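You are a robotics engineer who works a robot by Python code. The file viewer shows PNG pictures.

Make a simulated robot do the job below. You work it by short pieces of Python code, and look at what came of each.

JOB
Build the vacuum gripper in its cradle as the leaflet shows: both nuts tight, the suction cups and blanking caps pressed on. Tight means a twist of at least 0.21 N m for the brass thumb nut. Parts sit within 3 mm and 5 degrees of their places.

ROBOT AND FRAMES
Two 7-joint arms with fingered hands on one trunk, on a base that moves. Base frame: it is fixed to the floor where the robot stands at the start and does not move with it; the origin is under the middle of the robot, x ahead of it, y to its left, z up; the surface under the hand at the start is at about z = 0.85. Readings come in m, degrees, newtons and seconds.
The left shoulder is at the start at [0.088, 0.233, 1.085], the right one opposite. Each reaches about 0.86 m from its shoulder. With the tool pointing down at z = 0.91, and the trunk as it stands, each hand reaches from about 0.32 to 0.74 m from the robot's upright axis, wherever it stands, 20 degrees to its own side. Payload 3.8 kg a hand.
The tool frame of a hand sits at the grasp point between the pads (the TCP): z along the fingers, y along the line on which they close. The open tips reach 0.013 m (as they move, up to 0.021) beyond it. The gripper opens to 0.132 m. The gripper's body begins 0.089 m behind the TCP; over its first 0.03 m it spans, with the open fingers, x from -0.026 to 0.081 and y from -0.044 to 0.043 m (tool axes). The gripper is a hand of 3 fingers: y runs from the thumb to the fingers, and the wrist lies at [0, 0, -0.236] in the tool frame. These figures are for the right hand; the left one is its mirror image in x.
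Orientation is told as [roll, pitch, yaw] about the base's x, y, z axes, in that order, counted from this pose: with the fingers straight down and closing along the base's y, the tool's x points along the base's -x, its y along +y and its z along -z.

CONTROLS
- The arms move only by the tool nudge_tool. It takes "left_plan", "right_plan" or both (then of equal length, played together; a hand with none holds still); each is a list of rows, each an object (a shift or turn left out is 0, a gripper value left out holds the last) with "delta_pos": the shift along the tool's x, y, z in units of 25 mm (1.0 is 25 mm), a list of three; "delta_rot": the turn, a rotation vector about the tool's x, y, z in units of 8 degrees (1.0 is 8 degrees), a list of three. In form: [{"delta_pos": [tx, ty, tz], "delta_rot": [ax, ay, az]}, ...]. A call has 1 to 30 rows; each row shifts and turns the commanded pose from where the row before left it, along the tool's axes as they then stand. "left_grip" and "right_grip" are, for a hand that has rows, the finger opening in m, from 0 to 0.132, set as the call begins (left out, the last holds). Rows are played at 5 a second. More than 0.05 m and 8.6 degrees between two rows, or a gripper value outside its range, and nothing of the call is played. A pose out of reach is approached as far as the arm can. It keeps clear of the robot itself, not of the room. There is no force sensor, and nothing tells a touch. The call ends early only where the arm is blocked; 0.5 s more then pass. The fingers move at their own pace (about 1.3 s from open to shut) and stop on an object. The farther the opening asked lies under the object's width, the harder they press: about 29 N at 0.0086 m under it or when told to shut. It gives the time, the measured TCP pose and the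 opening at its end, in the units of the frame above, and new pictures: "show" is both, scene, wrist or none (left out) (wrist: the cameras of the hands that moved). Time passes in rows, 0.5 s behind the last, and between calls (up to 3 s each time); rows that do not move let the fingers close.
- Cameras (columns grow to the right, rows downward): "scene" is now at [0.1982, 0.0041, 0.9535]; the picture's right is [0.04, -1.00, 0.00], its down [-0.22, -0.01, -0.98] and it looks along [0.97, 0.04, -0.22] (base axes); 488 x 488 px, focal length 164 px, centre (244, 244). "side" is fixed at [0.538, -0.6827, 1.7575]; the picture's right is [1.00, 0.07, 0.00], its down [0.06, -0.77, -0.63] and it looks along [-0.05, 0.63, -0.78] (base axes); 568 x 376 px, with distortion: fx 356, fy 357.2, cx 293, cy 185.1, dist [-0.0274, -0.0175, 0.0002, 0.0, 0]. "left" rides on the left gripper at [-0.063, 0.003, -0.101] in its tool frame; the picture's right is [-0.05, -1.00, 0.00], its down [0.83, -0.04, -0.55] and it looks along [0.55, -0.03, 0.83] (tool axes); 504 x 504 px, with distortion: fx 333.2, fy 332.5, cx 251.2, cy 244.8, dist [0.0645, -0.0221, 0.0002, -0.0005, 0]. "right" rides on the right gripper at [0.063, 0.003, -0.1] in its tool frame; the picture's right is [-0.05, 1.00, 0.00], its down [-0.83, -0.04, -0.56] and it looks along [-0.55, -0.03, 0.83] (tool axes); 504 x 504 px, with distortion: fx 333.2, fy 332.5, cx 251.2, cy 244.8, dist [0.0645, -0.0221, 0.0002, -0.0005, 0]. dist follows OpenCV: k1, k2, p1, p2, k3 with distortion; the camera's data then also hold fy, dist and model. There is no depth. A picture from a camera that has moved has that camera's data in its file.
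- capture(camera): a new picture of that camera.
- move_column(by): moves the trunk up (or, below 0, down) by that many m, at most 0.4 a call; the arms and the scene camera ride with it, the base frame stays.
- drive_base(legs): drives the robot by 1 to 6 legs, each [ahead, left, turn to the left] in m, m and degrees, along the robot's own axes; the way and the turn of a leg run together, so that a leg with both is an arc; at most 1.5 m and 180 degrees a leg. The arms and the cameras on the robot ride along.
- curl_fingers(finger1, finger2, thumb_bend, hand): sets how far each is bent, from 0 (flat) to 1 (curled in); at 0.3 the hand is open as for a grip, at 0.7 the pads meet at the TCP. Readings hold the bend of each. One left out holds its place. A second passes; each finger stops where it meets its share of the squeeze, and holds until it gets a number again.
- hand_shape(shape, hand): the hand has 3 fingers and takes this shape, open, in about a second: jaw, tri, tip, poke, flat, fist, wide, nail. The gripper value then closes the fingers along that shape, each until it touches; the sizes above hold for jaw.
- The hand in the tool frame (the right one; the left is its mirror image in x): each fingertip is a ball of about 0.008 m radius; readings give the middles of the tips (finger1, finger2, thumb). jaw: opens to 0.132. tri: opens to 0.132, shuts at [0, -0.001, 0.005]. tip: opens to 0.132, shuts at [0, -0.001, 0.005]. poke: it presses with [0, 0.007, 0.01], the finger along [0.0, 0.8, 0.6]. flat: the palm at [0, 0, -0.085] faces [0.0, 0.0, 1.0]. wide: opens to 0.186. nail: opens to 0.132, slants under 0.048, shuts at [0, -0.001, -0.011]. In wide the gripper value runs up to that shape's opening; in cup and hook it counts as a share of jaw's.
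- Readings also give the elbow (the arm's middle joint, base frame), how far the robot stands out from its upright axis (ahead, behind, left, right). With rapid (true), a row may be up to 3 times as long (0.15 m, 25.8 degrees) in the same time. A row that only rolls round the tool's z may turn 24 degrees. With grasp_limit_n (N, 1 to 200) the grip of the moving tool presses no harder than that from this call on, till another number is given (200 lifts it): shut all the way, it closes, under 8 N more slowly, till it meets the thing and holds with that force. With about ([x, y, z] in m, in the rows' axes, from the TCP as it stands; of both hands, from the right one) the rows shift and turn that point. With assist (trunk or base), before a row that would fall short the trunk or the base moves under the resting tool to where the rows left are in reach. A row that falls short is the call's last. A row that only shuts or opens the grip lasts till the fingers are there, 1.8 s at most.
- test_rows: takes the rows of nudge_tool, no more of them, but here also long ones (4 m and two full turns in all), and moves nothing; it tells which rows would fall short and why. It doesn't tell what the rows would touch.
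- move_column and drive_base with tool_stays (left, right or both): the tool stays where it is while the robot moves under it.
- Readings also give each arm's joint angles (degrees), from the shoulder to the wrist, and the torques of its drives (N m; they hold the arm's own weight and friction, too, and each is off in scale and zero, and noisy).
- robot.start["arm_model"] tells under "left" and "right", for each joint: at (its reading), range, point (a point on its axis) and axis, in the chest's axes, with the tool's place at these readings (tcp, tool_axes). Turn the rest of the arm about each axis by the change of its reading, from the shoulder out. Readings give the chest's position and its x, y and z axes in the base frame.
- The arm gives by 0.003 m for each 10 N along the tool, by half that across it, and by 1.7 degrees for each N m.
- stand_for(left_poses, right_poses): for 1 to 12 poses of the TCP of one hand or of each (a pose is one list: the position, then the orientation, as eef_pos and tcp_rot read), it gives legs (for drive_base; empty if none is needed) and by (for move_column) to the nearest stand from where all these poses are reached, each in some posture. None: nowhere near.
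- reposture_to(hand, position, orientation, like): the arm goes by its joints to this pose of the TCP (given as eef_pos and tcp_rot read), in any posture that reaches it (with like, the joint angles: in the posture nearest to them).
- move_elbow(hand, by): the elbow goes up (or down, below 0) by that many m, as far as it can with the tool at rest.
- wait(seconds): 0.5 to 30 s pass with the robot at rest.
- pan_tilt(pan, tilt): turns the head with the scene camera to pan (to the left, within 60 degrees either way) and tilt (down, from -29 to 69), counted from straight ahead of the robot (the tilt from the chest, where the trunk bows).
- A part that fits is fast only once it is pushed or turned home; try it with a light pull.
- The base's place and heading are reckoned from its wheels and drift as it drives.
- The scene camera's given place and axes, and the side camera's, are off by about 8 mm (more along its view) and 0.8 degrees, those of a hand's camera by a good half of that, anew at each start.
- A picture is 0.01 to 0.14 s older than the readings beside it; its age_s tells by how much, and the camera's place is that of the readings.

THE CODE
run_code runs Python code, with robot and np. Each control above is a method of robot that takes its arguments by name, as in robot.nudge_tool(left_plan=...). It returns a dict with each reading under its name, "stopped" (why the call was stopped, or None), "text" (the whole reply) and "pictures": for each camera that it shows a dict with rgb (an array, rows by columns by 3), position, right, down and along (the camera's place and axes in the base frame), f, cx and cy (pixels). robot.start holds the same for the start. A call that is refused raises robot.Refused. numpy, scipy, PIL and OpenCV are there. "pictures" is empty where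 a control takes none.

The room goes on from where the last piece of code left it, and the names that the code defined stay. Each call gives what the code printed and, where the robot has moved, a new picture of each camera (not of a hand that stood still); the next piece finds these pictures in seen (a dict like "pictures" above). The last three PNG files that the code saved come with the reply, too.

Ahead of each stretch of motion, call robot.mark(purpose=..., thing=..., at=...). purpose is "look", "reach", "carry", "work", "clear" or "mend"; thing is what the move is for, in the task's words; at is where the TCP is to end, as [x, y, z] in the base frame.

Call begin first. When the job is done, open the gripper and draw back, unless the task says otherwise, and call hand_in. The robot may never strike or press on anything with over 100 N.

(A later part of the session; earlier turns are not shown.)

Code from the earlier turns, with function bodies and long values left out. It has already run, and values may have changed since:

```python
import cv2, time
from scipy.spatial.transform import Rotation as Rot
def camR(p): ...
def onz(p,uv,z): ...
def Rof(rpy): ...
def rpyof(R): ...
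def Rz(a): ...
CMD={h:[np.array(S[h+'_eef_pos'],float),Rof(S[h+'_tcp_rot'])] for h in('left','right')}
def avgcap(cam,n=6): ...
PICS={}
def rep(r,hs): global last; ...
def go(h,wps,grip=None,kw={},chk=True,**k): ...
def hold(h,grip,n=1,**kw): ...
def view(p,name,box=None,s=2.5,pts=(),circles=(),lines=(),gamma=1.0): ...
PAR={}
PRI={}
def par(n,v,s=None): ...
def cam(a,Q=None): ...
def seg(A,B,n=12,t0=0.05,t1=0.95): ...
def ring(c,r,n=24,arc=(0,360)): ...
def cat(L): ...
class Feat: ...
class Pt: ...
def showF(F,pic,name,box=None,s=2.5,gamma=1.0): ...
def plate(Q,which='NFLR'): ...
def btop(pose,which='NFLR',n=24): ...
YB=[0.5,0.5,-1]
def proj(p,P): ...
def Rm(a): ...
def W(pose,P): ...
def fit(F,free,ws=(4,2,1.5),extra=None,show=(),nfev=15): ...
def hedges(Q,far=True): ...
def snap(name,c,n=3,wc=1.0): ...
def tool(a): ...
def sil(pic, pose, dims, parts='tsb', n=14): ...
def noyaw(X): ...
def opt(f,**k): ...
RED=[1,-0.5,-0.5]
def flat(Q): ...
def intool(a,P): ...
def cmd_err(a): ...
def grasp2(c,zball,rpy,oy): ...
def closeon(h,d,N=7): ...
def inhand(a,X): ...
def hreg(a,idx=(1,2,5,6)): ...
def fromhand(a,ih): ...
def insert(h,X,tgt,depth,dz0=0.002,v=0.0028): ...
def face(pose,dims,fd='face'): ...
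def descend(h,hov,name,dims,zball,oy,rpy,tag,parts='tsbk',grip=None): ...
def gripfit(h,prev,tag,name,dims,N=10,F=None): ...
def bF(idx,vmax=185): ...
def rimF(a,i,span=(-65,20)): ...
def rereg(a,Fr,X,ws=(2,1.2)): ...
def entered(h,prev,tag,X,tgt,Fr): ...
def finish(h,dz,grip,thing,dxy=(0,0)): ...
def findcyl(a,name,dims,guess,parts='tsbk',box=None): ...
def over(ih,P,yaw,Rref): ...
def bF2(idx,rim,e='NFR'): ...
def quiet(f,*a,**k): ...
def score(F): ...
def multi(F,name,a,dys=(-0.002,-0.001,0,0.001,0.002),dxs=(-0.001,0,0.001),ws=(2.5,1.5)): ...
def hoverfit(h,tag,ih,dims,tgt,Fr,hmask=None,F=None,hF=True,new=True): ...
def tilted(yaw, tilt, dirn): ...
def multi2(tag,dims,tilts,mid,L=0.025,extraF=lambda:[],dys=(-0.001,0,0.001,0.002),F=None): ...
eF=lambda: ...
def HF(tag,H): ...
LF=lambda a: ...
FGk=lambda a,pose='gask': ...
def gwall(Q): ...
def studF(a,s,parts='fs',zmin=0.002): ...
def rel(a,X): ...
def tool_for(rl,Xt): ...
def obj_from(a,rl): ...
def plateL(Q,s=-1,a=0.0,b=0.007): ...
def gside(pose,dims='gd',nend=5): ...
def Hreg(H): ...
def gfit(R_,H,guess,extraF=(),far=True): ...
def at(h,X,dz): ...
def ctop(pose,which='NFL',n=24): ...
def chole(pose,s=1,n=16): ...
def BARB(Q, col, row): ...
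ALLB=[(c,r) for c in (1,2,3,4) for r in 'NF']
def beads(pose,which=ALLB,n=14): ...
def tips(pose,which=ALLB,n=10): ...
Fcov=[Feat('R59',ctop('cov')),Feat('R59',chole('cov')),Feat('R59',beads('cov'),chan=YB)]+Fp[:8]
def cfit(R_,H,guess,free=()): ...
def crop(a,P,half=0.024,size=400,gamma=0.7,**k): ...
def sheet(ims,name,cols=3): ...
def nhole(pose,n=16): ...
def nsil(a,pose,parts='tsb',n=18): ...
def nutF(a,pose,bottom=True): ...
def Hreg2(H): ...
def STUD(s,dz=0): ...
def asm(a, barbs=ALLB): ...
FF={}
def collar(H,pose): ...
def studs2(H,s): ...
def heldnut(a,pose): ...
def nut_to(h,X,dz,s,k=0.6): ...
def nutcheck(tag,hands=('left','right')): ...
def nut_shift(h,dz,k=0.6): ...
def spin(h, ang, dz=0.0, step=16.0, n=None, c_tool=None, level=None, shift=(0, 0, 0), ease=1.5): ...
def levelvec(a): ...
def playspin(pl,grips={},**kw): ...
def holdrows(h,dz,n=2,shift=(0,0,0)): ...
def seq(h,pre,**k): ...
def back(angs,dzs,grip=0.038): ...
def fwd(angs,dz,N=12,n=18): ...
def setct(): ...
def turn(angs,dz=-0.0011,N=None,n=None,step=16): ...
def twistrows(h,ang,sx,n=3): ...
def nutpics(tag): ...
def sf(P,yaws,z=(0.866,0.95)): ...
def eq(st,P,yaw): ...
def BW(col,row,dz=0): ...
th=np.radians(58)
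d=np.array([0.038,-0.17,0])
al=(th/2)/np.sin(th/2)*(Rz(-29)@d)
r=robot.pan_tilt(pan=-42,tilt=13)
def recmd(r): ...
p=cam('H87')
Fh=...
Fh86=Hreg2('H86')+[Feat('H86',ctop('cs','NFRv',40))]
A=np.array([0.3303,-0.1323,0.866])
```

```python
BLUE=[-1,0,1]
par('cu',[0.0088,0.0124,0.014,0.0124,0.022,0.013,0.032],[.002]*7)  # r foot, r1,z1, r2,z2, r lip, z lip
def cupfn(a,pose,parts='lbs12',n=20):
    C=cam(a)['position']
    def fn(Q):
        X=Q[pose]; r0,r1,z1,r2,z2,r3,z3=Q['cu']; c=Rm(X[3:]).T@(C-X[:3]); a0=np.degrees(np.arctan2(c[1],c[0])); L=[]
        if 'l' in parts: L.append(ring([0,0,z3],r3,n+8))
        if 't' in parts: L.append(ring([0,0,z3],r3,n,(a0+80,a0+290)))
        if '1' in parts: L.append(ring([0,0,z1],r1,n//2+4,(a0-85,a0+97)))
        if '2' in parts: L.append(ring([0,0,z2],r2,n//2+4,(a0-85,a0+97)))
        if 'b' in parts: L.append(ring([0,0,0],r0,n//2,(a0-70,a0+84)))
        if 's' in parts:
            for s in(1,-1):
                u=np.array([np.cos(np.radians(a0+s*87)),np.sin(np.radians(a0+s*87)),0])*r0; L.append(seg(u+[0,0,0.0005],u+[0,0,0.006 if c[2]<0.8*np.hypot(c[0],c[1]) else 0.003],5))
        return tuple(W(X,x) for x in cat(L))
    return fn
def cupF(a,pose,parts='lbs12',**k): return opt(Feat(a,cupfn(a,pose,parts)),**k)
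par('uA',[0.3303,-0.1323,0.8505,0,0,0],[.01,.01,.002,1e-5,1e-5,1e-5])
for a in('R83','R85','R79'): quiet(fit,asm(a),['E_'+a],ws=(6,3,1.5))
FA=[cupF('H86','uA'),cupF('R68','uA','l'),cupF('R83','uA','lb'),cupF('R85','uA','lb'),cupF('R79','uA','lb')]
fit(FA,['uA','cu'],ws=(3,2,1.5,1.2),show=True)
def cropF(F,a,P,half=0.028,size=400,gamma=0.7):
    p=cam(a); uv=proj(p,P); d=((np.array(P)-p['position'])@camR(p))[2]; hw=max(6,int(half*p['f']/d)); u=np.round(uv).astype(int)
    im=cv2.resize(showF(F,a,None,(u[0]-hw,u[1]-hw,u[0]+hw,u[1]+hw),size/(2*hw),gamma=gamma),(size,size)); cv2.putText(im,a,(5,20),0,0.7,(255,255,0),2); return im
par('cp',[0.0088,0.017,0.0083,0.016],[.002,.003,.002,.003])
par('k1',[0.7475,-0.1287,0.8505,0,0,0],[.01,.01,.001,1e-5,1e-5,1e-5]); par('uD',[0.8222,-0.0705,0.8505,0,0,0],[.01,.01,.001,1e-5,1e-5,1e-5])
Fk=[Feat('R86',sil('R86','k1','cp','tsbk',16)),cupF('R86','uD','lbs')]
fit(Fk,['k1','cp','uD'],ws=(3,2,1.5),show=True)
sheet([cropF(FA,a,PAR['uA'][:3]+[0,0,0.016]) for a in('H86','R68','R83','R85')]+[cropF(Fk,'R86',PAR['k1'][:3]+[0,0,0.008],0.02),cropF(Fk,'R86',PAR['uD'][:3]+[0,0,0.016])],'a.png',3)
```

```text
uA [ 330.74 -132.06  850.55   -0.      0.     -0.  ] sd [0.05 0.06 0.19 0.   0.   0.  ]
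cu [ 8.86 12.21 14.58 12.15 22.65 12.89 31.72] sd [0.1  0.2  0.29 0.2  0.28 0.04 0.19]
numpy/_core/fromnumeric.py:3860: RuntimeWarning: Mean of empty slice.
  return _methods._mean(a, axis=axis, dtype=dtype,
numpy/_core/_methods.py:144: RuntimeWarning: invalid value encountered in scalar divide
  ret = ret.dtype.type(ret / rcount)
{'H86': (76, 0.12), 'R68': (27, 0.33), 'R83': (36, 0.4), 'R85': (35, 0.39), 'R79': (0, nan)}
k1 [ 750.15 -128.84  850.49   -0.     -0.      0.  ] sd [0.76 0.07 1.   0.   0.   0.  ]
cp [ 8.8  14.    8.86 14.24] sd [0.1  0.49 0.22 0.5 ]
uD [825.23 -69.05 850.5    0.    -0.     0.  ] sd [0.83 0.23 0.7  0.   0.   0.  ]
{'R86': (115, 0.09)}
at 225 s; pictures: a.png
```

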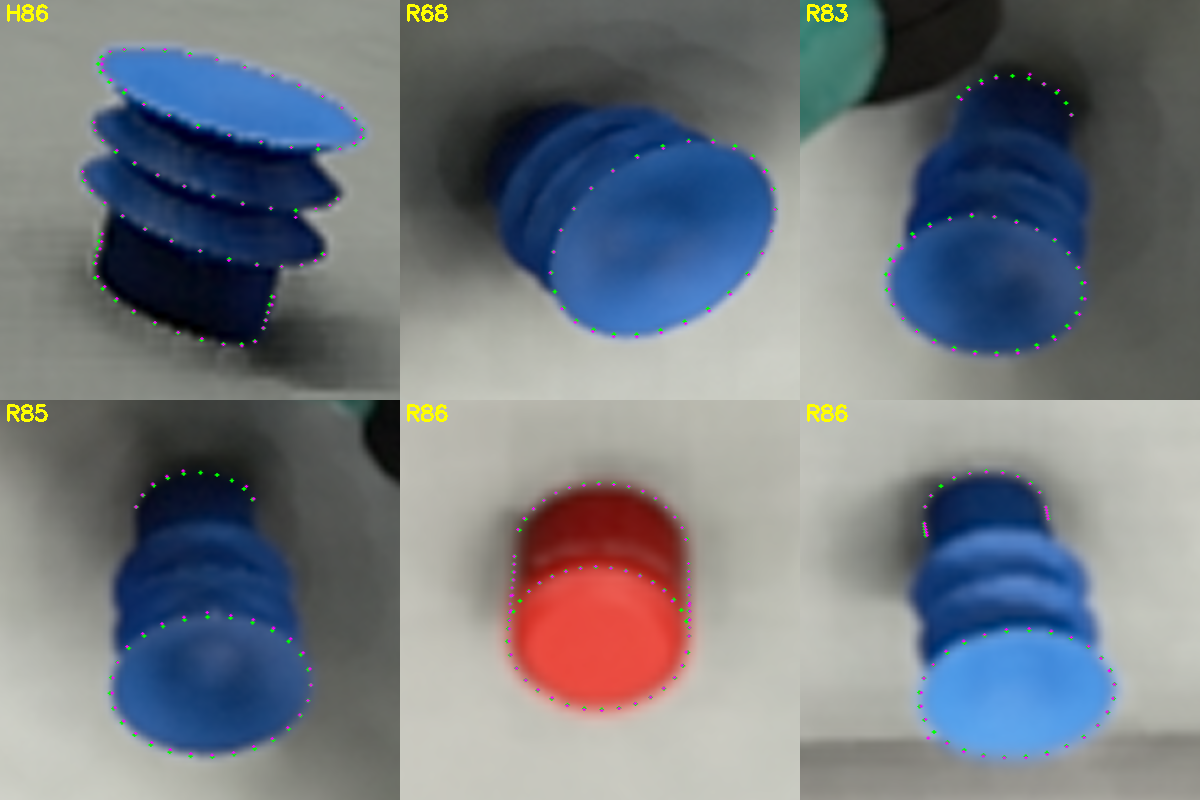

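```python
ZT=0.8505
def odoT(Q,P): 
    o=Q['odo']; c=np.array([0.039,-0.171,0]); return (np.asarray(P)-c)@Rm([0,0,o[5]]).T+c+[o[0],o[1],0]
def viaodo(f):
    g=f.fn; f.fn=lambda Q:tuple(odoT(Q,x) for x in g(Q)); return f
par('odo',np.zeros(6),[.01,.01,1e-5,1e-5,1e-5,.03])
def Hall(H): return [Feat(H,lambda Q:hedges(Q,False)),Feat(H,btop('body','N'),chan=RED),Feat(H,btop('body','v')),Feat(H,ctop('cs','NFRvu',40)),Feat(H,lambda Q:plate(Q,'LR'),chan=YB)]
Fo=[viaodo(f) for f in Hall('H87')+[cupF('H87','uA'),Feat('R87',sil('R87','k1','cp','tsbk',16)),cupF('R87','uD','lbs')]]
fit(Fo,['odo'],ws=(6,4,2),show=True)
fit(Fo,['odo','E_H87','E_R87'],ws=(2,1.5),show=True)
showF(Fo,'H87','a.png',box=(0,200,410,350),s=3.2,gamma=0.7)
```

```text
odo [-0.5   4.45 -0.    0.    0.   -0.19] sd [0.1  0.15 0.01 0.   0.   0.02]
{'H87': (306, 0.73), 'R87': (54, 1.2)}
odo [0.54 1.32 0.   0.   0.   0.08] sd [0.47 0.7  0.01 0.   0.   0.07]
E_H87 [ 0.85 -0.44 -0.33  0.09  0.25  0.17] sd [0.45 0.22 0.42 0.07 0.07 0.04]
E_R87 [ 0.88  0.08 -0.07  0.    0.12 -0.04] sd [0.45 0.39 0.45 0.07 0.08 0.08]
{'H87': (291, 0.21), 'R87': (44, 0.66)}
at 225 s; pictures: a.png
```

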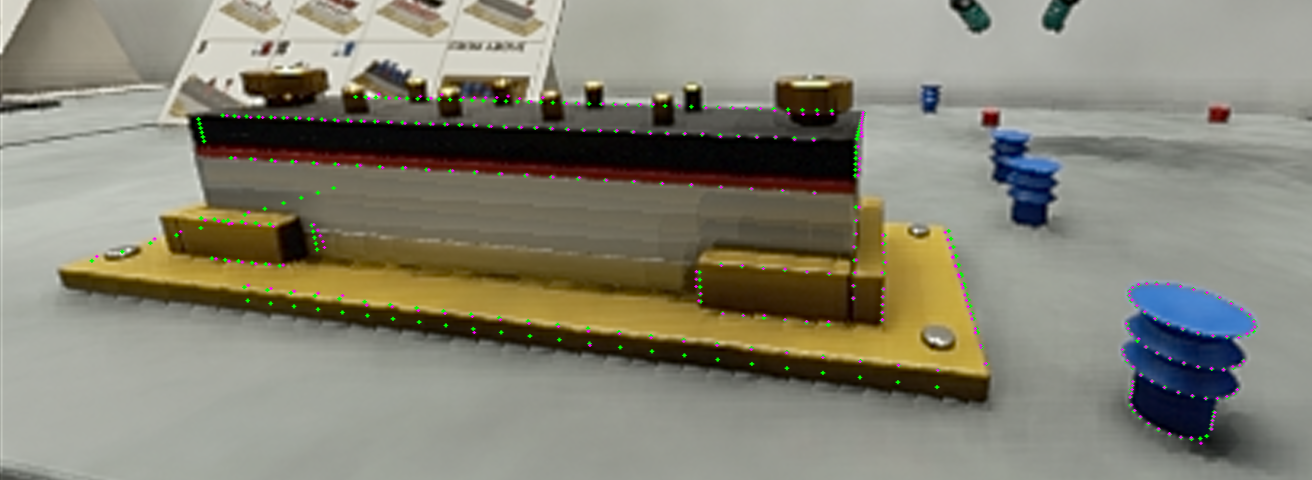

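```python
par('odo',np.zeros(6),[.01,.01,1e-5,1e-5,1e-5,.03]); par('E_R87',np.zeros(6),np.repeat([0.0005,0.0015],3))
Fr=[viaodo(f) for f in [Feat('R87',sil('R87','k1','cp','tsbk',16)),cupF('R87','uD','lbs')]]
Fr0=[Pt('R87',lambda Q:odoT(Q,Q['k1'][:3]+[0,0,0.014]),(250.3,264.8)),Pt('R87',lambda Q:odoT(Q,Q['uD'][:3]+[0,0,0.0317]),(317.5,348.3))]
fit(Fr0,['odo'],ws=(1,),show=True); fit(Fr,['odo','E_R87'],ws=(3,1.5),show=True)
print('shift at cap',(odoT(PAR,PAR['k1'][:3])-PAR['k1'][:3])*1000,'at body',(odoT(PAR,PAR['body'][:3])-PAR['body'][:3])*1000)
par('E_H87',np.zeros(6),np.repeat([0.01,0.02],3))
w,l=PAR['cvd'][:2]; pw,pl_=PAR['cd'][:2]
P0=[Pt('H87',lambda Q:W(Q['cs'],[-w,l,0]),(190/3.2,200+115/3.2)),Pt('H87',lambda Q:W(Q['crad'],[-pw,pl_,0]),(60/3.2,200+270/3.2)),Pt('H87',lambda Q:W(Q['crad'],[-pw,-pl_,0]),(988/3.2,200+374/3.2)),Pt('H87',lambda Q:W(Q['crad'],[pw,-pl_,0]),(945/3.2,200+226/3.2)),Pt('H87',lambda Q:W(Q['cs'],[-w,-l,0]),(857/3.2,200+137/3.2)),Pt('H87',lambda Q:Q['uA'][:3]+[0,0,0.0317],(1191/3.2,200+311/3.2)),Pt('H87',lambda Q:Q['uD'][:3]+[0,0,0.016],(931/3.2,200+98/3.2)),Pt('H87',lambda Q:Q['k1'][:3]+[0,0,0.007],(990/3.2,200+118/3.2))]
fit(P0,['E_H87'],ws=(1,),show=True)
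def Hall(H): return [Feat(H,lambda Q:hedges(Q,False)),Feat(H,btop('body','N'),chan=RED),Feat(H,btop('body','v')),Feat(H,ctop('cs','NFRvu',40)),Feat(H,lambda Q:plate(Q,'R'),chan=YB)]
Fo=Hall('H87')+[cupF('H87','uA')]+P0
fit(Fo,['E_H87'],ws=(2,1.5),show=True); print(PAR['cam_scene'])
showF(Fo,'H87','a.png',box=(0,200,410,350),s=3.2,gamma=0.7)
```

```text
odo [ 0.42 -0.52  0.    0.    0.    0.81] sd [0.6  4.3  0.01 0.   0.   0.33]
{'R87': (4, 0.08)}
odo [-0.48 -1.69  0.   -0.   -0.    0.88] sd [0.61 1.45 0.01 0.   0.   0.11]
E_R87 [ 0.01 -0.22  0.33  0.07 -0.02 -0.01] sd [0.5  0.46 0.41 0.07 0.08 0.08]
{'R87': (116, 0.08)}
shift at cap [-1.21    9.2301  0.    ] at body [-4.5791  3.2252  0.    ]
E_H87 [ 0.42  0.85 -0.66  0.36  0.86  0.34] sd [0.83 0.75 0.51 0.18 0.14 0.1 ]
{'H87': (16, 0.12)}
E_H87 [ 0.13 -0.14 -0.39  0.14  1.01  0.11] sd [0.26 0.29 0.13 0.1  0.05 0.03]
{'H87': (314, 0.19)}
[ 0.0023 -0.0006 -0.0031 -0.0012 -0.0042  0.0011]
at 225 s; pictures: a.png
```

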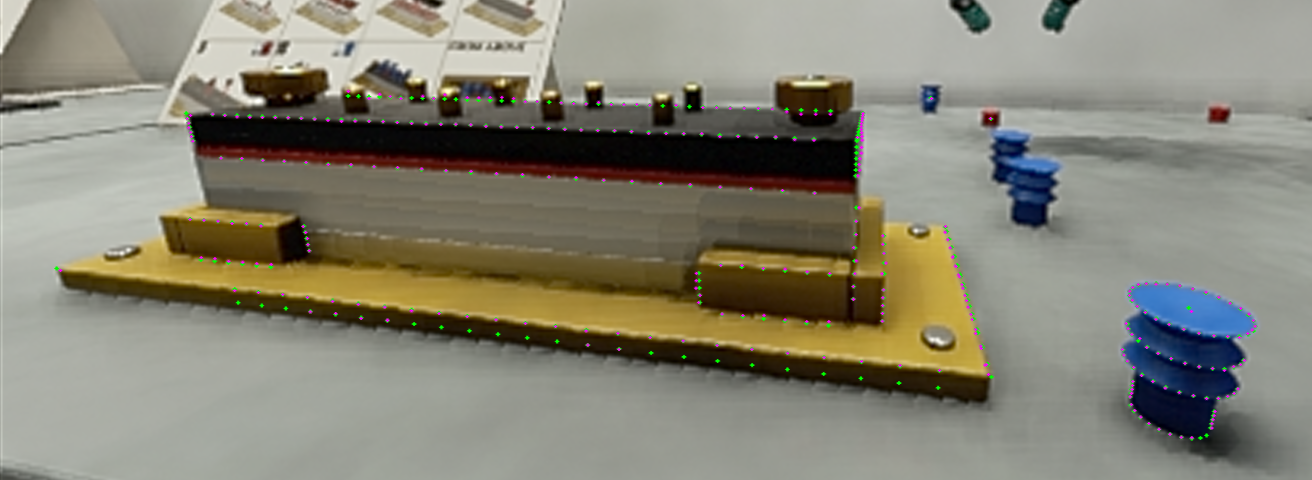

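```python
par('E_H87',np.zeros(6),np.repeat([0.0005,0.0015],3))
Fo=[viaodo(f) for f in Hall('H87')+[cupF('H87','uA')]]+Fr
fit(Fo,['odo','E_H87','E_R87'],ws=(2.5,1.5),show=True)
ODO={'R':np.eye(3),'t':np.zeros(3)}
def setodo(o,c):
    Rr=Rm([0,0,o[5]]); c=np.array(c); Ri=Rr.T; ti=c-Ri@(c+[o[0],o[1],0])   # reading -> true
    ODO['t']=Ri@ODO['t']+ti; ODO['R']=Ri@ODO['R']
    for h in CMD: CMD[h]=[Ri@CMD[h][0]+ti,Ri@CMD[h][1]]
setodo(PAR['odo'],[0.039,-0.171,0])
_avgcap0=avgcap; _rep0=rep
def avgcap(cam,n=6):
    p=_avgcap0(cam,n)
    if cam!='side':
        p['position']=ODO['R']@np.array(p['position'])+ODO['t']
        for k in('right','down','along'): p[k]=ODO['R']@np.array(p[k])
    return p
def true_r(r):
    r=dict(r)
    for h in('left','right'):
        r[h+'_eef_pos']=[round(float(x),4) for x in ODO['R']@np.array(r[h+'_eef_pos'])+ODO['t']]; r[h+'_tcp_rot']=[round(float(x),2) for x in rpyof(ODO['R']@Rof(r[h+'_tcp_rot']))]
    return r
def rep(r,hs): _rep0(true_r(r),hs)
def recmd(r):
    q=true_r(r)
    for h in('left','right'): CMD[h]=[np.array(q[h+'_eef_pos']),Rof(q[h+'_tcp_rot'])]
    rep(r,['right'])
_mark=robot.mark
def mark(purpose,thing,P): robot.mark(purpose=purpose,thing=thing,at=[float(x) for x in ODO['R'].T@(np.array(P)-ODO['t'])])
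rep(r,['right']); print(CMD['right'][0],rpyof(CMD['right'][1]))
g,R=grasp2(PAR['k1'],ZT+0.0105,[0,0,5],0.003); print(g)
mark('reach','red blanking cap',g)
go('right',[(g+[-0.005,0,0.05],R),(g+[0,0,0.016],R)],grip=0.036,v=0.03,vend=0.008,blend=0.03)
snap('R88','right')
Fk=[Feat('R88',sil('R88','k1','cp','tsbk',20))]
fit(Fk,['E_R88'],ws=(6,3),show=True); par('k1',PAR['k1'],[.01,.01,.0003,1e-5,1e-5,1e-5])
fit(Fk+[Feat('R86',sil('R86','k1','cp','tsbk',16))],['k1','cp','E_R88','E_R86'],ws=(2,1.5),show=True)
print('cap top in tool',intool('R88',PAR['k1'][:3]+[0,0,PAR['cp'][1]])*1000)
showF(Fk,'R88','a.png',box=(170,140,350,290),s=5,gamma=0.7)
```

```text
odo [ 0.8  -1.91 -0.   -0.   -0.    0.9 ] sd [0.41 0.59 0.01 0.   0.   0.06]
E_H87 [-0.14 -0.2  -0.93  0.04  0.07 -0.04] sd [0.43 0.21 0.39 0.06 0.06 0.03]
E_R87 [ 0.08  0.51  0.8   0.02 -0.03 -0.03] sd [0.43 0.38 0.36 0.06 0.08 0.07]
{'H87': (294, 0.19), 'R87': (116, 0.09)}
t=225.0 right pos [0.6581, -0.1293, 0.9598] rot [0.0, -0.7, 4.8] gap 0.0409 err mm [-0. -0.  0.] deg [ 0. -0.  0.]
   q [104.8, 123.7, -74.1, 110.9, 109.2, -90.2, -24.1] tau [3.12, 3.68, 6.32, -1.81, -0.09, 0.06, -0.02] bend [0.58, 0.58, 0.57] tips [[0.0116, 0.0286, 0.0048], [-0.0125, 0.028, 0.0053], [0.0003, -0.0289, 0.0042]]
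[ 0.6581 -0.1293  0.9598] [ 0.    -0.7    4.796]
[ 0.7504 -0.1318  0.8657]
t=226.9 right pos [0.75, -0.1318, 0.8804] rot [-0.3, 0.0, 4.8] gap 0.0357 err mm [-0.4  0.  -1.3] deg [-0.3 -0.  -0.2]
   q [96.3, 114.2, -82.2, 90.9, 107.7, -78.6, -38.9] tau [4.68, 6.67, 6.39, -1.21, -0.1, 0.11, 0.03] bend [0.59, 0.59, 0.59] tips [[0.0124, 0.0266, 0.0053], [-0.0121, 0.0263, 0.0053], [-0.0001, -0.0271, 0.0043]]
E_R88 [-0.12  1.5   1.09 -0.17 -0.01  0.  ] sd [0.2  0.2  0.34 0.08 0.08 0.09]
{'R88': (84, 0.34)}
k1 [ 748.8  -128.76  850.59   -0.      0.      0.  ] sd [0.52 0.41 0.3  0.   0.   0.  ]
cp [ 8.99 13.3   9.   14.54] sd [0.06 0.27 0.1  0.29]
E_R88 [-0.03  0.54  0.38 -0.06 -0.01 -0.  ] sd [0.4  0.41 0.45 0.08 0.08 0.09]
E_R86 [ 0.07 -0.68 -0.15  0.11  0.01  0.  ] sd [0.4  0.39 0.48 0.07 0.08 0.09]
{'R88': (84, 0.13), 'R86': (68, 0.18)}
cap top in tool [ 1.6841  3.5725 17.4824]
at 227 s; pictures: scene, right, side, a.png
```

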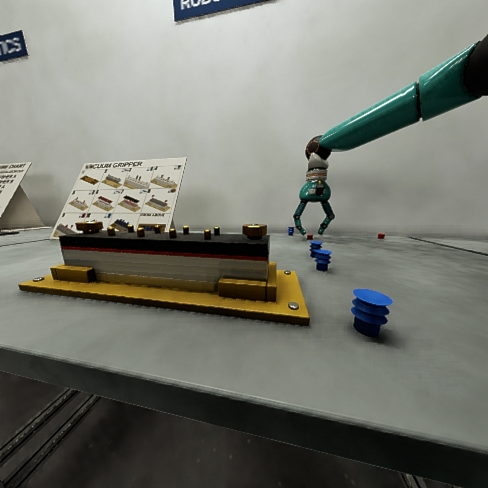

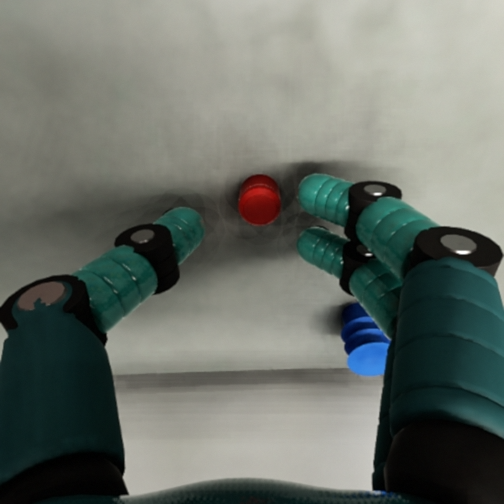

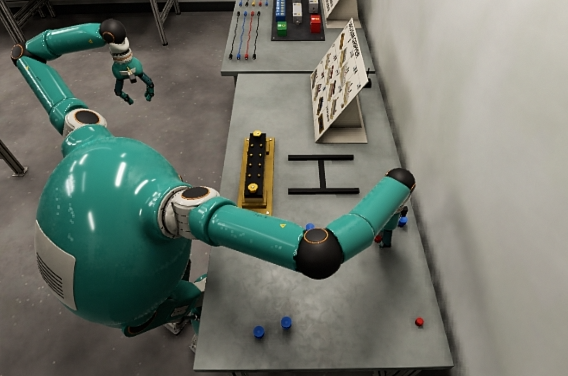

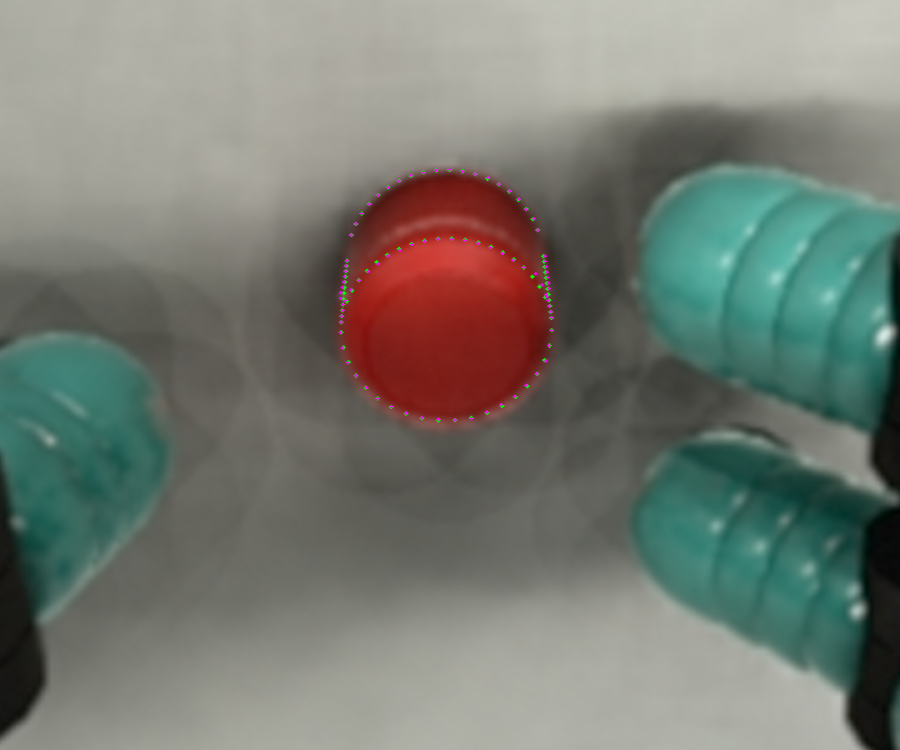

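```python
def capF(a,pose,held=True):
    if not held: return [Feat(a,sil(a,pose,'cp','tsbk',20))]
    return [opt(Feat(a,sil(a,pose,'cp','t',24),chan=RED),teal=0.75,thr=1.5),opt(Feat(a,sil(a,pose,'cp','k',24)),teal=0.75,thr=1.0),opt(Feat(a,sil(a,pose,'cp','bs',24),chan=RED),teal=0.15,thr=2.5)]
def final_down(a,pose,base_tool,yaw=5,n=4):
    t,Q=tool(a); d=Q.T@(PAR[pose][:3]-t)-np.array(base_tool); print('move',d*1000)
    p=CMD['right'][0]+CMD['right'][1]@d; lv=np.cross(Q[:,2],[0,0,-1]); R=Rot.from_rotvec(lv*0.6).as_matrix()@CMD['right'][1]
    mid=p+[0,0,0.006]
    return go('right',[(mid,R),(p,R)],n=n,blend=0.005,v=0.006)
final_down('R88','k1',[0,0.003,0.0149])
snap('R89','right'); F=capF('R89','k1',False); fit(F,['E_R89'],ws=(4,2,1.5),show=True); print('cap base in tool',intool('R89',PAR['k1'][:3])*1000)
def gripit(prev,tag,name,Ffn,N=9,box=(195,160,325,290)):
    r=hold('right',0.0,grasp_limit_n=N); snap(tag,'right',4)
    for k in('position','_R','right','down','along'): PICS[tag][k]=PICS[prev][k]
    PAR['E_'+tag]=PAR['E_'+prev].copy()
    par('held',PAR[name],[.003,.003,.0004,.03,.03,1e-5]); Fh=Ffn(tag,'held'); fit(Fh,['held'],ws=(4,2.5,1.5),show=True)
    showF(Fh,tag,'a.png',box,7,gamma=0.6); ih=inhand(tag,PAR['held']); print('in hand',ih[0]*1000,ih[1]); return ih
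ih=gripit('R89','R90','k1',capF)
```

```text
move [ 1.698   0.6206 15.8831]
t=228.0 right pos [0.7498, -0.1311, 0.8643] rot [-0.3, 0.0, 4.8] gap 0.0357 err mm [ 1.1  0.3 -1.5] deg [-0.4 -0.1 -0.2]
   q [94.9, 113.8, -83.3, 91.6, 107.8, -75.8, -38.6] tau [4.67, 6.68, 6.2, -1.35, -0.06, 0.11, 0.01] bend [0.59, 0.59, 0.59] tips [[0.0124, 0.0266, 0.0053], [-0.0121, 0.0263, 0.0053], [-0.0001, -0.0271, 0.0043]]
E_R89 [-0.77 -0.22  0.89 -0.01 -0.05  0.  ] sd [0.18 0.18 0.31 0.08 0.08 0.09]
{'R89': (83, 0.27)}
cap base in tool [ 0.6293  3.9803 14.204 ]
t=229.7 right pos [0.7498, -0.1309, 0.8644] rot [-0.3, 0.0, 4.8] gap 0.0104 err mm [ 1.1  0.5 -1.4] deg [-0.4 -0.1 -0.2]
   q [94.9, 113.8, -83.3, 91.6, 107.8, -75.8, -38.6] tau [4.75, 7.26, 6.21, -1.5, -0.08, 0.05, -0.02] bend [0.69, 0.68, 0.66] tips [[0.0124, 0.0101, 0.0053], [-0.0117, 0.0126, 0.0053], [-0.0002, -0.0143, 0.0028]]
held [ 749.05 -129.22  850.71   -0.16   -0.9     0.  ] sd [0.32 0.27 0.37 1.02 0.87 0.  ]
{'R90': (30, 0.75)}
in hand [ 0.4176  3.502  14.0892] [ 0.0152  0.0002 -0.9999]
at 230 s; pictures: scene, right, side, a.png
```

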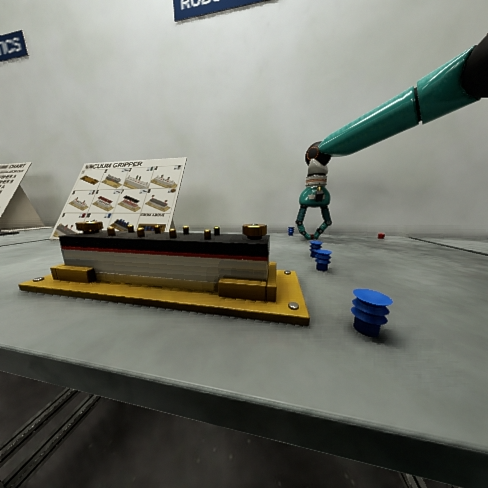

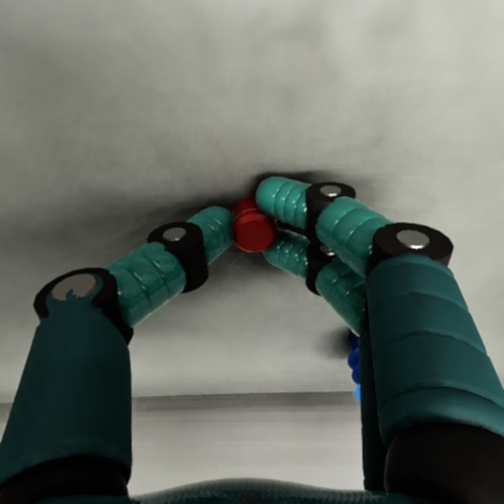

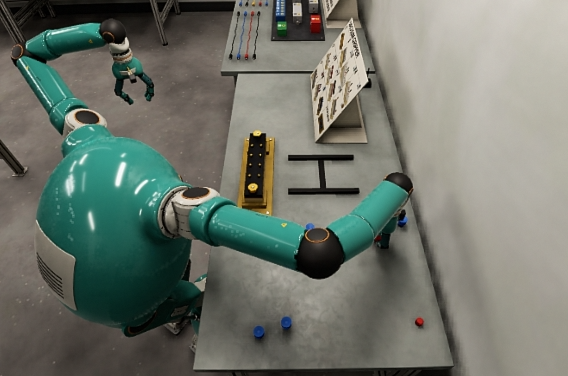

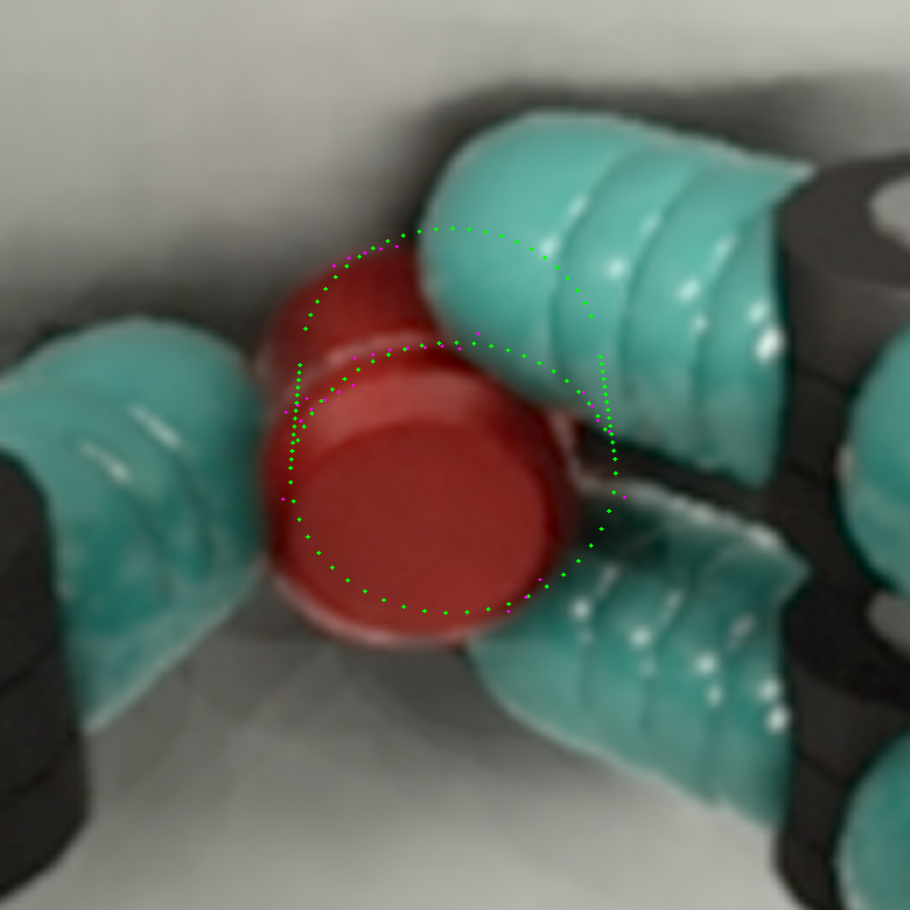

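```python
par('cf',[0.0074,0.015],[.001,.001])
def capface(pose,n=20): return lambda Q:tuple(W(Q[pose],a) for a in ring([0,0,Q['cf'][1]],Q['cf'][0],n))
def capF(a,pose,held=True):
    if not held: return [Feat(a,sil(a,pose,'cp','tsb',20),chan=RED),opt(Feat(a,capface(pose),sig=0.7),thr=1.0)]
    return [opt(Feat(a,sil(a,pose,'cp','t',24),chan=RED),teal=0.75,thr=1.5),opt(Feat(a,capface(pose),sig=0.7),teal=0.3,thr=1.0),opt(Feat(a,sil(a,pose,'cp','bs',24),chan=RED),teal=0.15,thr=2.5)]
par('cp',[0.009,0.0135,0.009,0.0135],[.0005,.001,.0005,.0001])
F=capF('R88','k1',False)+capF('R89','k1',False)+[Feat('R86',sil('R86','k1','cp','tsb',16),chan=RED)]
fit(F,['k1','cp','cf','E_R88','E_R89','E_R86'],ws=(1.5,1.2,1),show=True); print('cap base in tool',intool('R89',PAR['k1'][:3])*1000)
PAR['E_R90']=PAR['E_R89'].copy()
def initheld(tag,name,uv,ztop,sig=[.003,.003,.0004,.03,.03,1e-5]):
    P=onz(cam(tag),uv,PAR[name][2]+ztop); par('held',[P[0],P[1],PAR[name][2],0,0,0],sig)
initheld('R90','k1',(195+420/7,160+522/7),PAR['cf'][1])
Fh=capF('R90','held'); fit(Fh,['held'],ws=(2,1.5,1.2),show=True); ih=inhand('R90',PAR['held']); print(ih[0]*1000,ih[1])
sheet([cropF(F,'R88',PAR['k1'][:3]+[0,0,0.008],0.018,500),cropF(F,'R89',PAR['k1'][:3]+[0,0,0.008],0.018,500),cropF(Fh,'R90',PAR['k1'][:3]+[0,0,0.008],0.018,500)],'a.png',3)
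```

```text
k1 [ 748.72 -128.44  850.78    0.      0.      0.  ] sd [0.42 0.33 0.3  0.   0.   0.  ]
cp [ 8.83 13.99  8.92 13.5 ] sd [0.05 0.22 0.09 0.1 ]
cf [ 7.75 15.23] sd [0.08 0.2 ]
E_R88 [ 0.23  0.45  0.5  -0.05  0.01 -0.  ] sd [0.34 0.35 0.41 0.08 0.08 0.09]
E_R89 [-0.44 -0.14  0.81  0.   -0.04 -0.01] sd [0.34 0.34 0.39 0.08 0.08 0.09]
E_R86 [ 0.29 -0.72 -0.64  0.1   0.04  0.  ] sd [0.37 0.37 0.49 0.07 0.07 0.09]
{'R88': (70, 0.14), 'R89': (76, 0.18), 'R86': (49, 0.39)}
cap base in tool [ 0.6877  3.9604 14.0955]
held [ 749.76 -131.44  851.53   -3.27    1.1     0.  ] sd [0.22 0.13 0.32 0.75 0.88 0.  ]
{'R90': (45, 0.33)}
[-0.1049  0.8808 13.3555] [-0.0238  0.0516 -0.9984]
at 230 s; pictures: a.png
```

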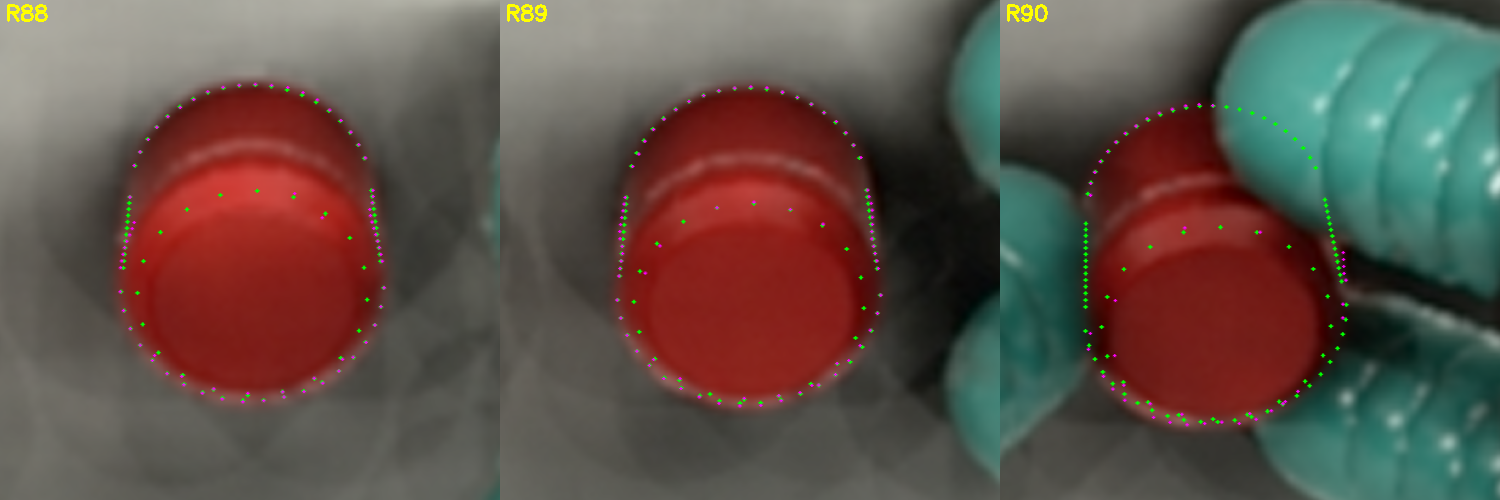

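```python
par('cf',[0.0067,0.016],[.001,.001])
fit([opt(Feat(a,capface('k1'),sig=0.7),thr=0.7) for a in('R88','R89')],['cf'],ws=(1.2,1,1),show=True)
F=capF('R88','k1',False)+capF('R89','k1',False)
fit(F,['k1','cp','cf','E_R88','E_R89'],ws=(1,1),show=True); PAR['E_R90']=PAR['E_R89'].copy()
initheld('R90','k1',(195+420/7,160+530/7),PAR['cf'][1])
Fh=capF('R90','held'); fit(Fh,['held'],ws=(2,1.5,1.2),show=True); ih=inhand('R90',PAR['held']); print(ih[0]*1000,ih[1])
sheet([cropF(F,'R88',PAR['k1'][:3]+[0,0,0.008],0.018,500),cropF(F,'R89',PAR['k1'][:3]+[0,0,0.008],0.018,500),cropF(Fh,'R90',PAR['k1'][:3]+[0,0,0.008],0.018,500)],'b.png',3)
print(PAR['bb'])
ihv=(ih[0],np.array([0,0,-1.0])+0.5*(ih[1]-[0,0,-1]))
p,R=over(ihv,BW(3,'F',0.0115+0.006),5,CMD['right'][1]); p0=CMD['right'][0]
print(p,rpyof(R))
mark('carry','red blanking cap',p)
go('right',[(p0+[-0.005,0.003,0.07],None),(p+[0.03,-0.015,0.022],R),(p,R)],v=0.04,vend=0.006,blend=[0.05,0.025])
snap('R91','right'); snap('H91','scene')
view(cam('H91'),'a.png',box=(120,170,290,270),s=7,gamma=0.7)
```

```text
cf [ 6.97 16.36] sd [0.06 0.13]
{'R88': (17, 0.38), 'R89': (20, 0.3)}
k1 [ 748.54 -128.29  850.51    0.     -0.      0.  ] sd [0.46 0.38 0.3  0.   0.   0.  ]
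cp [ 8.92 14.12  8.96 13.5 ] sd [0.05 0.23 0.09 0.1 ]
cf [ 7.03 16.47] sd [0.06 0.19]
E_R88 [ 0.38  0.31 -0.11 -0.02  0.01 -0.01] sd [0.38 0.39 0.42 0.08 0.08 0.09]
E_R89 [-0.32 -0.32  0.17  0.03 -0.03 -0.01] sd [0.38 0.37 0.41 0.08 0.08 0.09]
{'R88': (78, 0.13), 'R89': (82, 0.19)}
held [ 749.75 -131.34  851.24   -2.27    0.32   -0.  ] sd [0.22 0.13 0.31 0.59 0.6  0.  ]
{'R90': (54, 0.32)}
[-0.6472  0.813  14.0593] [-0.0084  0.0355 -0.9993]
[0.0151 0.0221 0.0661 0.0037 0.0099 0.0022 0.0104]
[0.3782 0.0721 0.9493] [ 1.016  -0.2404  4.9984]
t=233.3 right pos [0.3793, 0.0727, 0.9484] rot [0.7, 0.0, 4.8] gap 0.0096 err mm [ 1.1  0.6 -0.9] deg [-0.3  0.2 -0.2]
   q [119.0, 75.2, -68.6, 128.9, 108.7, -91.5, 44.6] tau [10.05, 2.32, 5.57, -1.14, -0.15, 0.18, 0.05] bend [0.69, 0.68, 0.66] tips [[0.0124, 0.0101, 0.0053], [-0.0115, 0.0112, 0.0044], [-0.0002, -0.0143, 0.0028]]
at 233 s; pictures: scene, right, side, b.png, a.png
```

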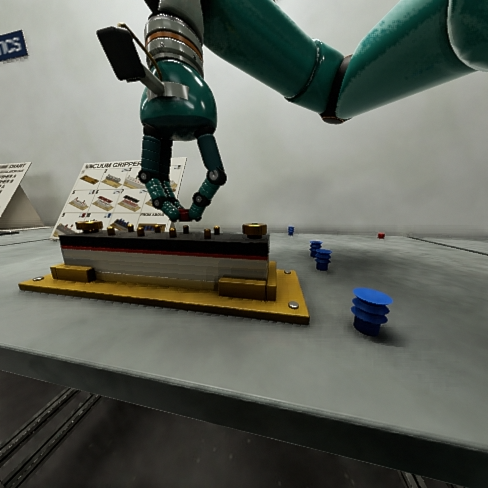

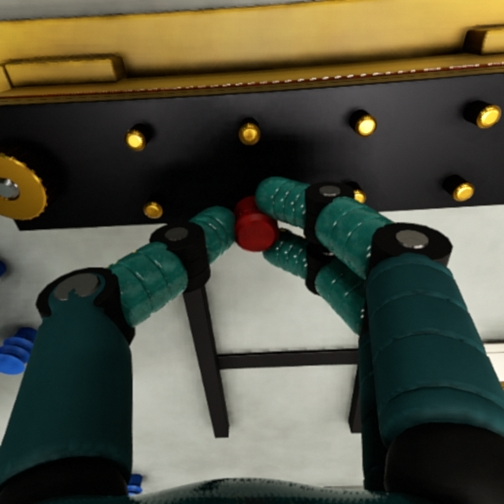

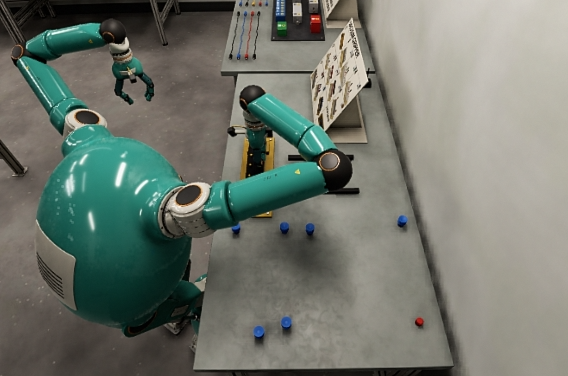

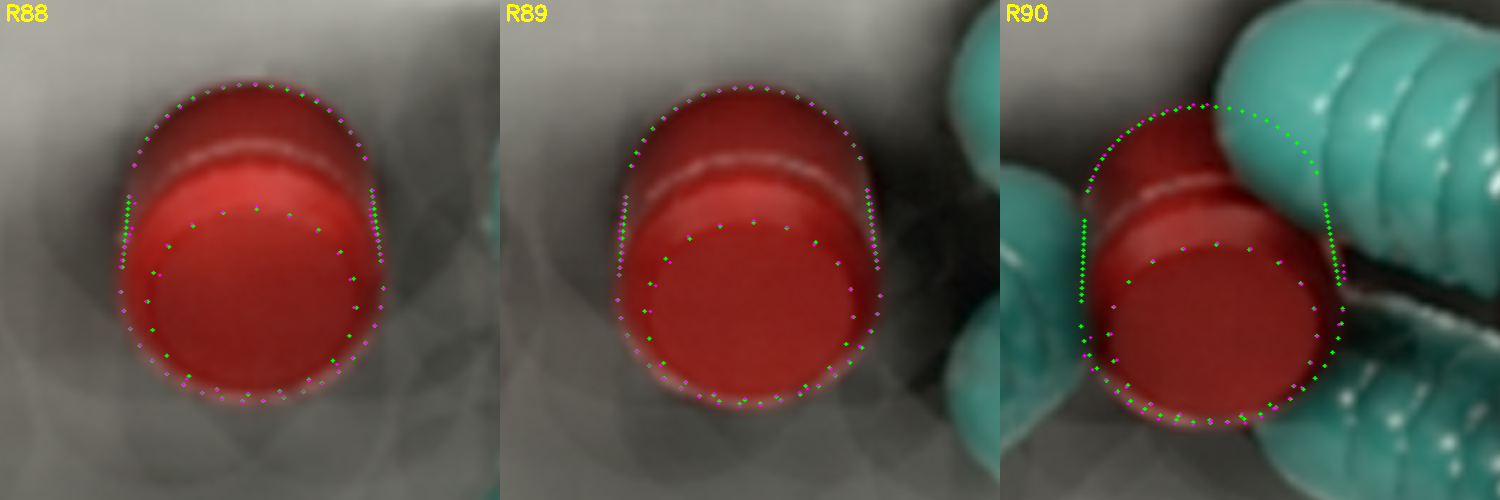

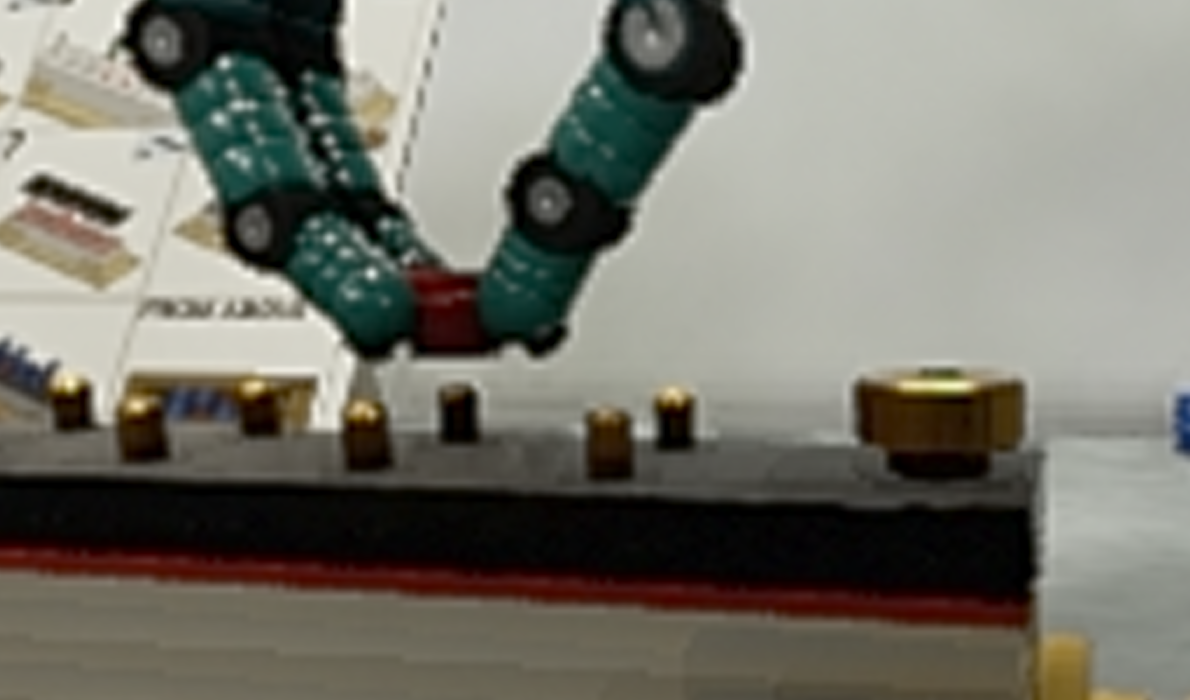

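```python
def barbside(H,which):
    C=cam(H)['position']
    def fn(Q):
        X=Q['cs']; b=Q['bb']; L=[]
        for k in which:
            o=BARB(Q,*k); c=Rm(X[3:]).T@(C-X[:3])-o; a0=np.arctan2(c[1],c[0])
            for s in(1,-1):
                u=np.array([np.cos(a0+s*np.pi/2),np.sin(a0+s*np.pi/2),0])*b[3]+o; L.append(seg(u+[0,0,0.002],u+[0,0,0.009],4))
            L.append(ring(o+[0,0,b[6]],b[5],2,(np.degrees(a0)+160,np.degrees(a0)+240)))
        return tuple(W(X,x) for x in cat(L))
    return fn
def asm2(a,barbs=ALLB): return [Feat(a,ctop('cs','NFLR',40),sig=0.8),Feat(a,beads('cs',barbs),chan=YB)]
Fa=asm2('R91')+[Feat('R91',plate,chan=YB)]; fit(Fa,['E_R91'],ws=(8,4,2,1.5),show=True)
Fh=Hall('H91'); fit(Fh,['E_H91'],ws=(3,1.5),show=True)
PAR['bb'][6]=0.012; PRI['bb']=(PAR['bb'].copy(),np.array([.0003,.0003,.0005,.0005,.002,.0005,.002]))
Fb=[Feat('H91',barbside('H91',[(3,'F'),(4,'F'),(4,'N'),(3,'N')]),sig=0.5),Feat('H86',barbside('H86',[(3,'F'),(2,'F'),(3,'N'),(2,'N'),(1,'N')]),sig=0.5)]
Ft=[opt(Feat('R91',tips('cs',[(4,'N'),(2,'N'),(1,'N'),(1,'F')],12)),thr=3)]
Fold=Fcov[:3]
fit(Fa+Fh+Fb+Ft+Fh86+FF['R68']+FF['L68'],['bb','cs','E_R91','E_H91','E_H86','E_R68','E_L68'],ws=(1.5,1.2),show=True)
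print((PAR['cs']-PAR['body'])*([1000]*3+[57.3]*3))
par('held',fromhand('R91',ih),[.002,.002,.0015,.03,.03,1e-5]); Fk=capF('R91','held'); fit(Fk,['held'],ws=(3,1.5),show=True); print('hand only',(PAR['held'][:3]-BW(3,'F'))*1000)
Fkh=[opt(Feat('H91',sil('H91','held','cp','bs',14),chan=RED),teal=0.3)]
fit(Fk+Fkh+Fa+Fh+Fb[:1],['held','E_R91','E_H91'],ws=(2,1.5),show=True); print('both',(PAR['held'][:3]-BW(3,'F'))*1000)
showF(Fa+Fk+Ft,'R91','a.png',box=(100,90,504,290),s=3.5,gamma=0.7); showF(Fh+Fb+Fkh,'H91','b.png',box=(150,195,230,250),s=14,gamma=0.7)
```

```text
E_R91 [ 0.28  1.03  0.33  0.2  -0.21  0.03] sd [0.18 0.14 0.11 0.05 0.06 0.03]
{'R91': (147, 0.39)}
E_H91 [-0.17 -0.28 -1.02  0.01  0.09 -0.06] sd [0.23 0.23 0.2  0.07 0.05 0.04]
{'H91': (220, 0.24)}
bb [15.14 22.19 66.51  3.79 10.08  2.08 11.82] sd [0.03 0.05 0.07 0.02 0.1  0.04 0.12]
cs [361.78  93.6  917.48   0.03   0.14   4.87] sd [0.06 0.08 0.08 0.03 0.08 0.03]
E_R91 [-0.14  0.75  0.08  0.11 -0.16  0.04] sd [0.2  0.18 0.17 0.06 0.06 0.04]
E_H91 [ 0.44 -0.12 -0.67 -0.02  0.02 -0.01] sd [0.21 0.23 0.2  0.07 0.05 0.04]
E_H86 [-0.3  -0.05 -0.36  0.03 -0.04 -0.05] sd [0.22 0.2  0.14 0.07 0.06 0.03]
E_R68 [ 1.08 -0.45  1.55  0.02 -0.04  0.15] sd [0.21 0.22 0.15 0.06 0.05 0.04]
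E_L68 [-0.1  -0.26  0.53 -0.15 -0.12 -0.01] sd [0.22 0.2  0.15 0.06 0.06 0.04]
{'R91': (161, 0.23), 'H91': (249, 0.2), 'H86': (242, 0.2), 'R68': (100, 0.17), 'L68': (91, 0.26)}
[ 0.6417  0.2428 17.3668  0.0297  0.1453  0.0173]
held [379.35  73.05 935.55  -1.7    1.05   0.  ] sd [0.3  0.14 0.46 0.64 0.6  0.  ]
{'R91': (53, 0.24)}
hand only [ 0.5918  0.2733 18.1227]
held [378.89  73.08 936.48  -1.4    0.97  -0.  ] sd [0.19 0.13 0.29 0.57 0.58 0.  ]
E_R91 [-0.12  0.81 -0.1   0.1  -0.17  0.02] sd [0.18 0.13 0.11 0.05 0.06 0.03]
E_H91 [ 0.37 -0.12 -0.62 -0.02  0.03 -0.01] sd [0.2  0.23 0.18 0.07 0.05 0.03]
{'R91': (196, 0.25), 'H91': (260, 0.22)}
both [ 0.1384  0.3018 19.0496]
at 233 s; pictures: a.png, b.png
```

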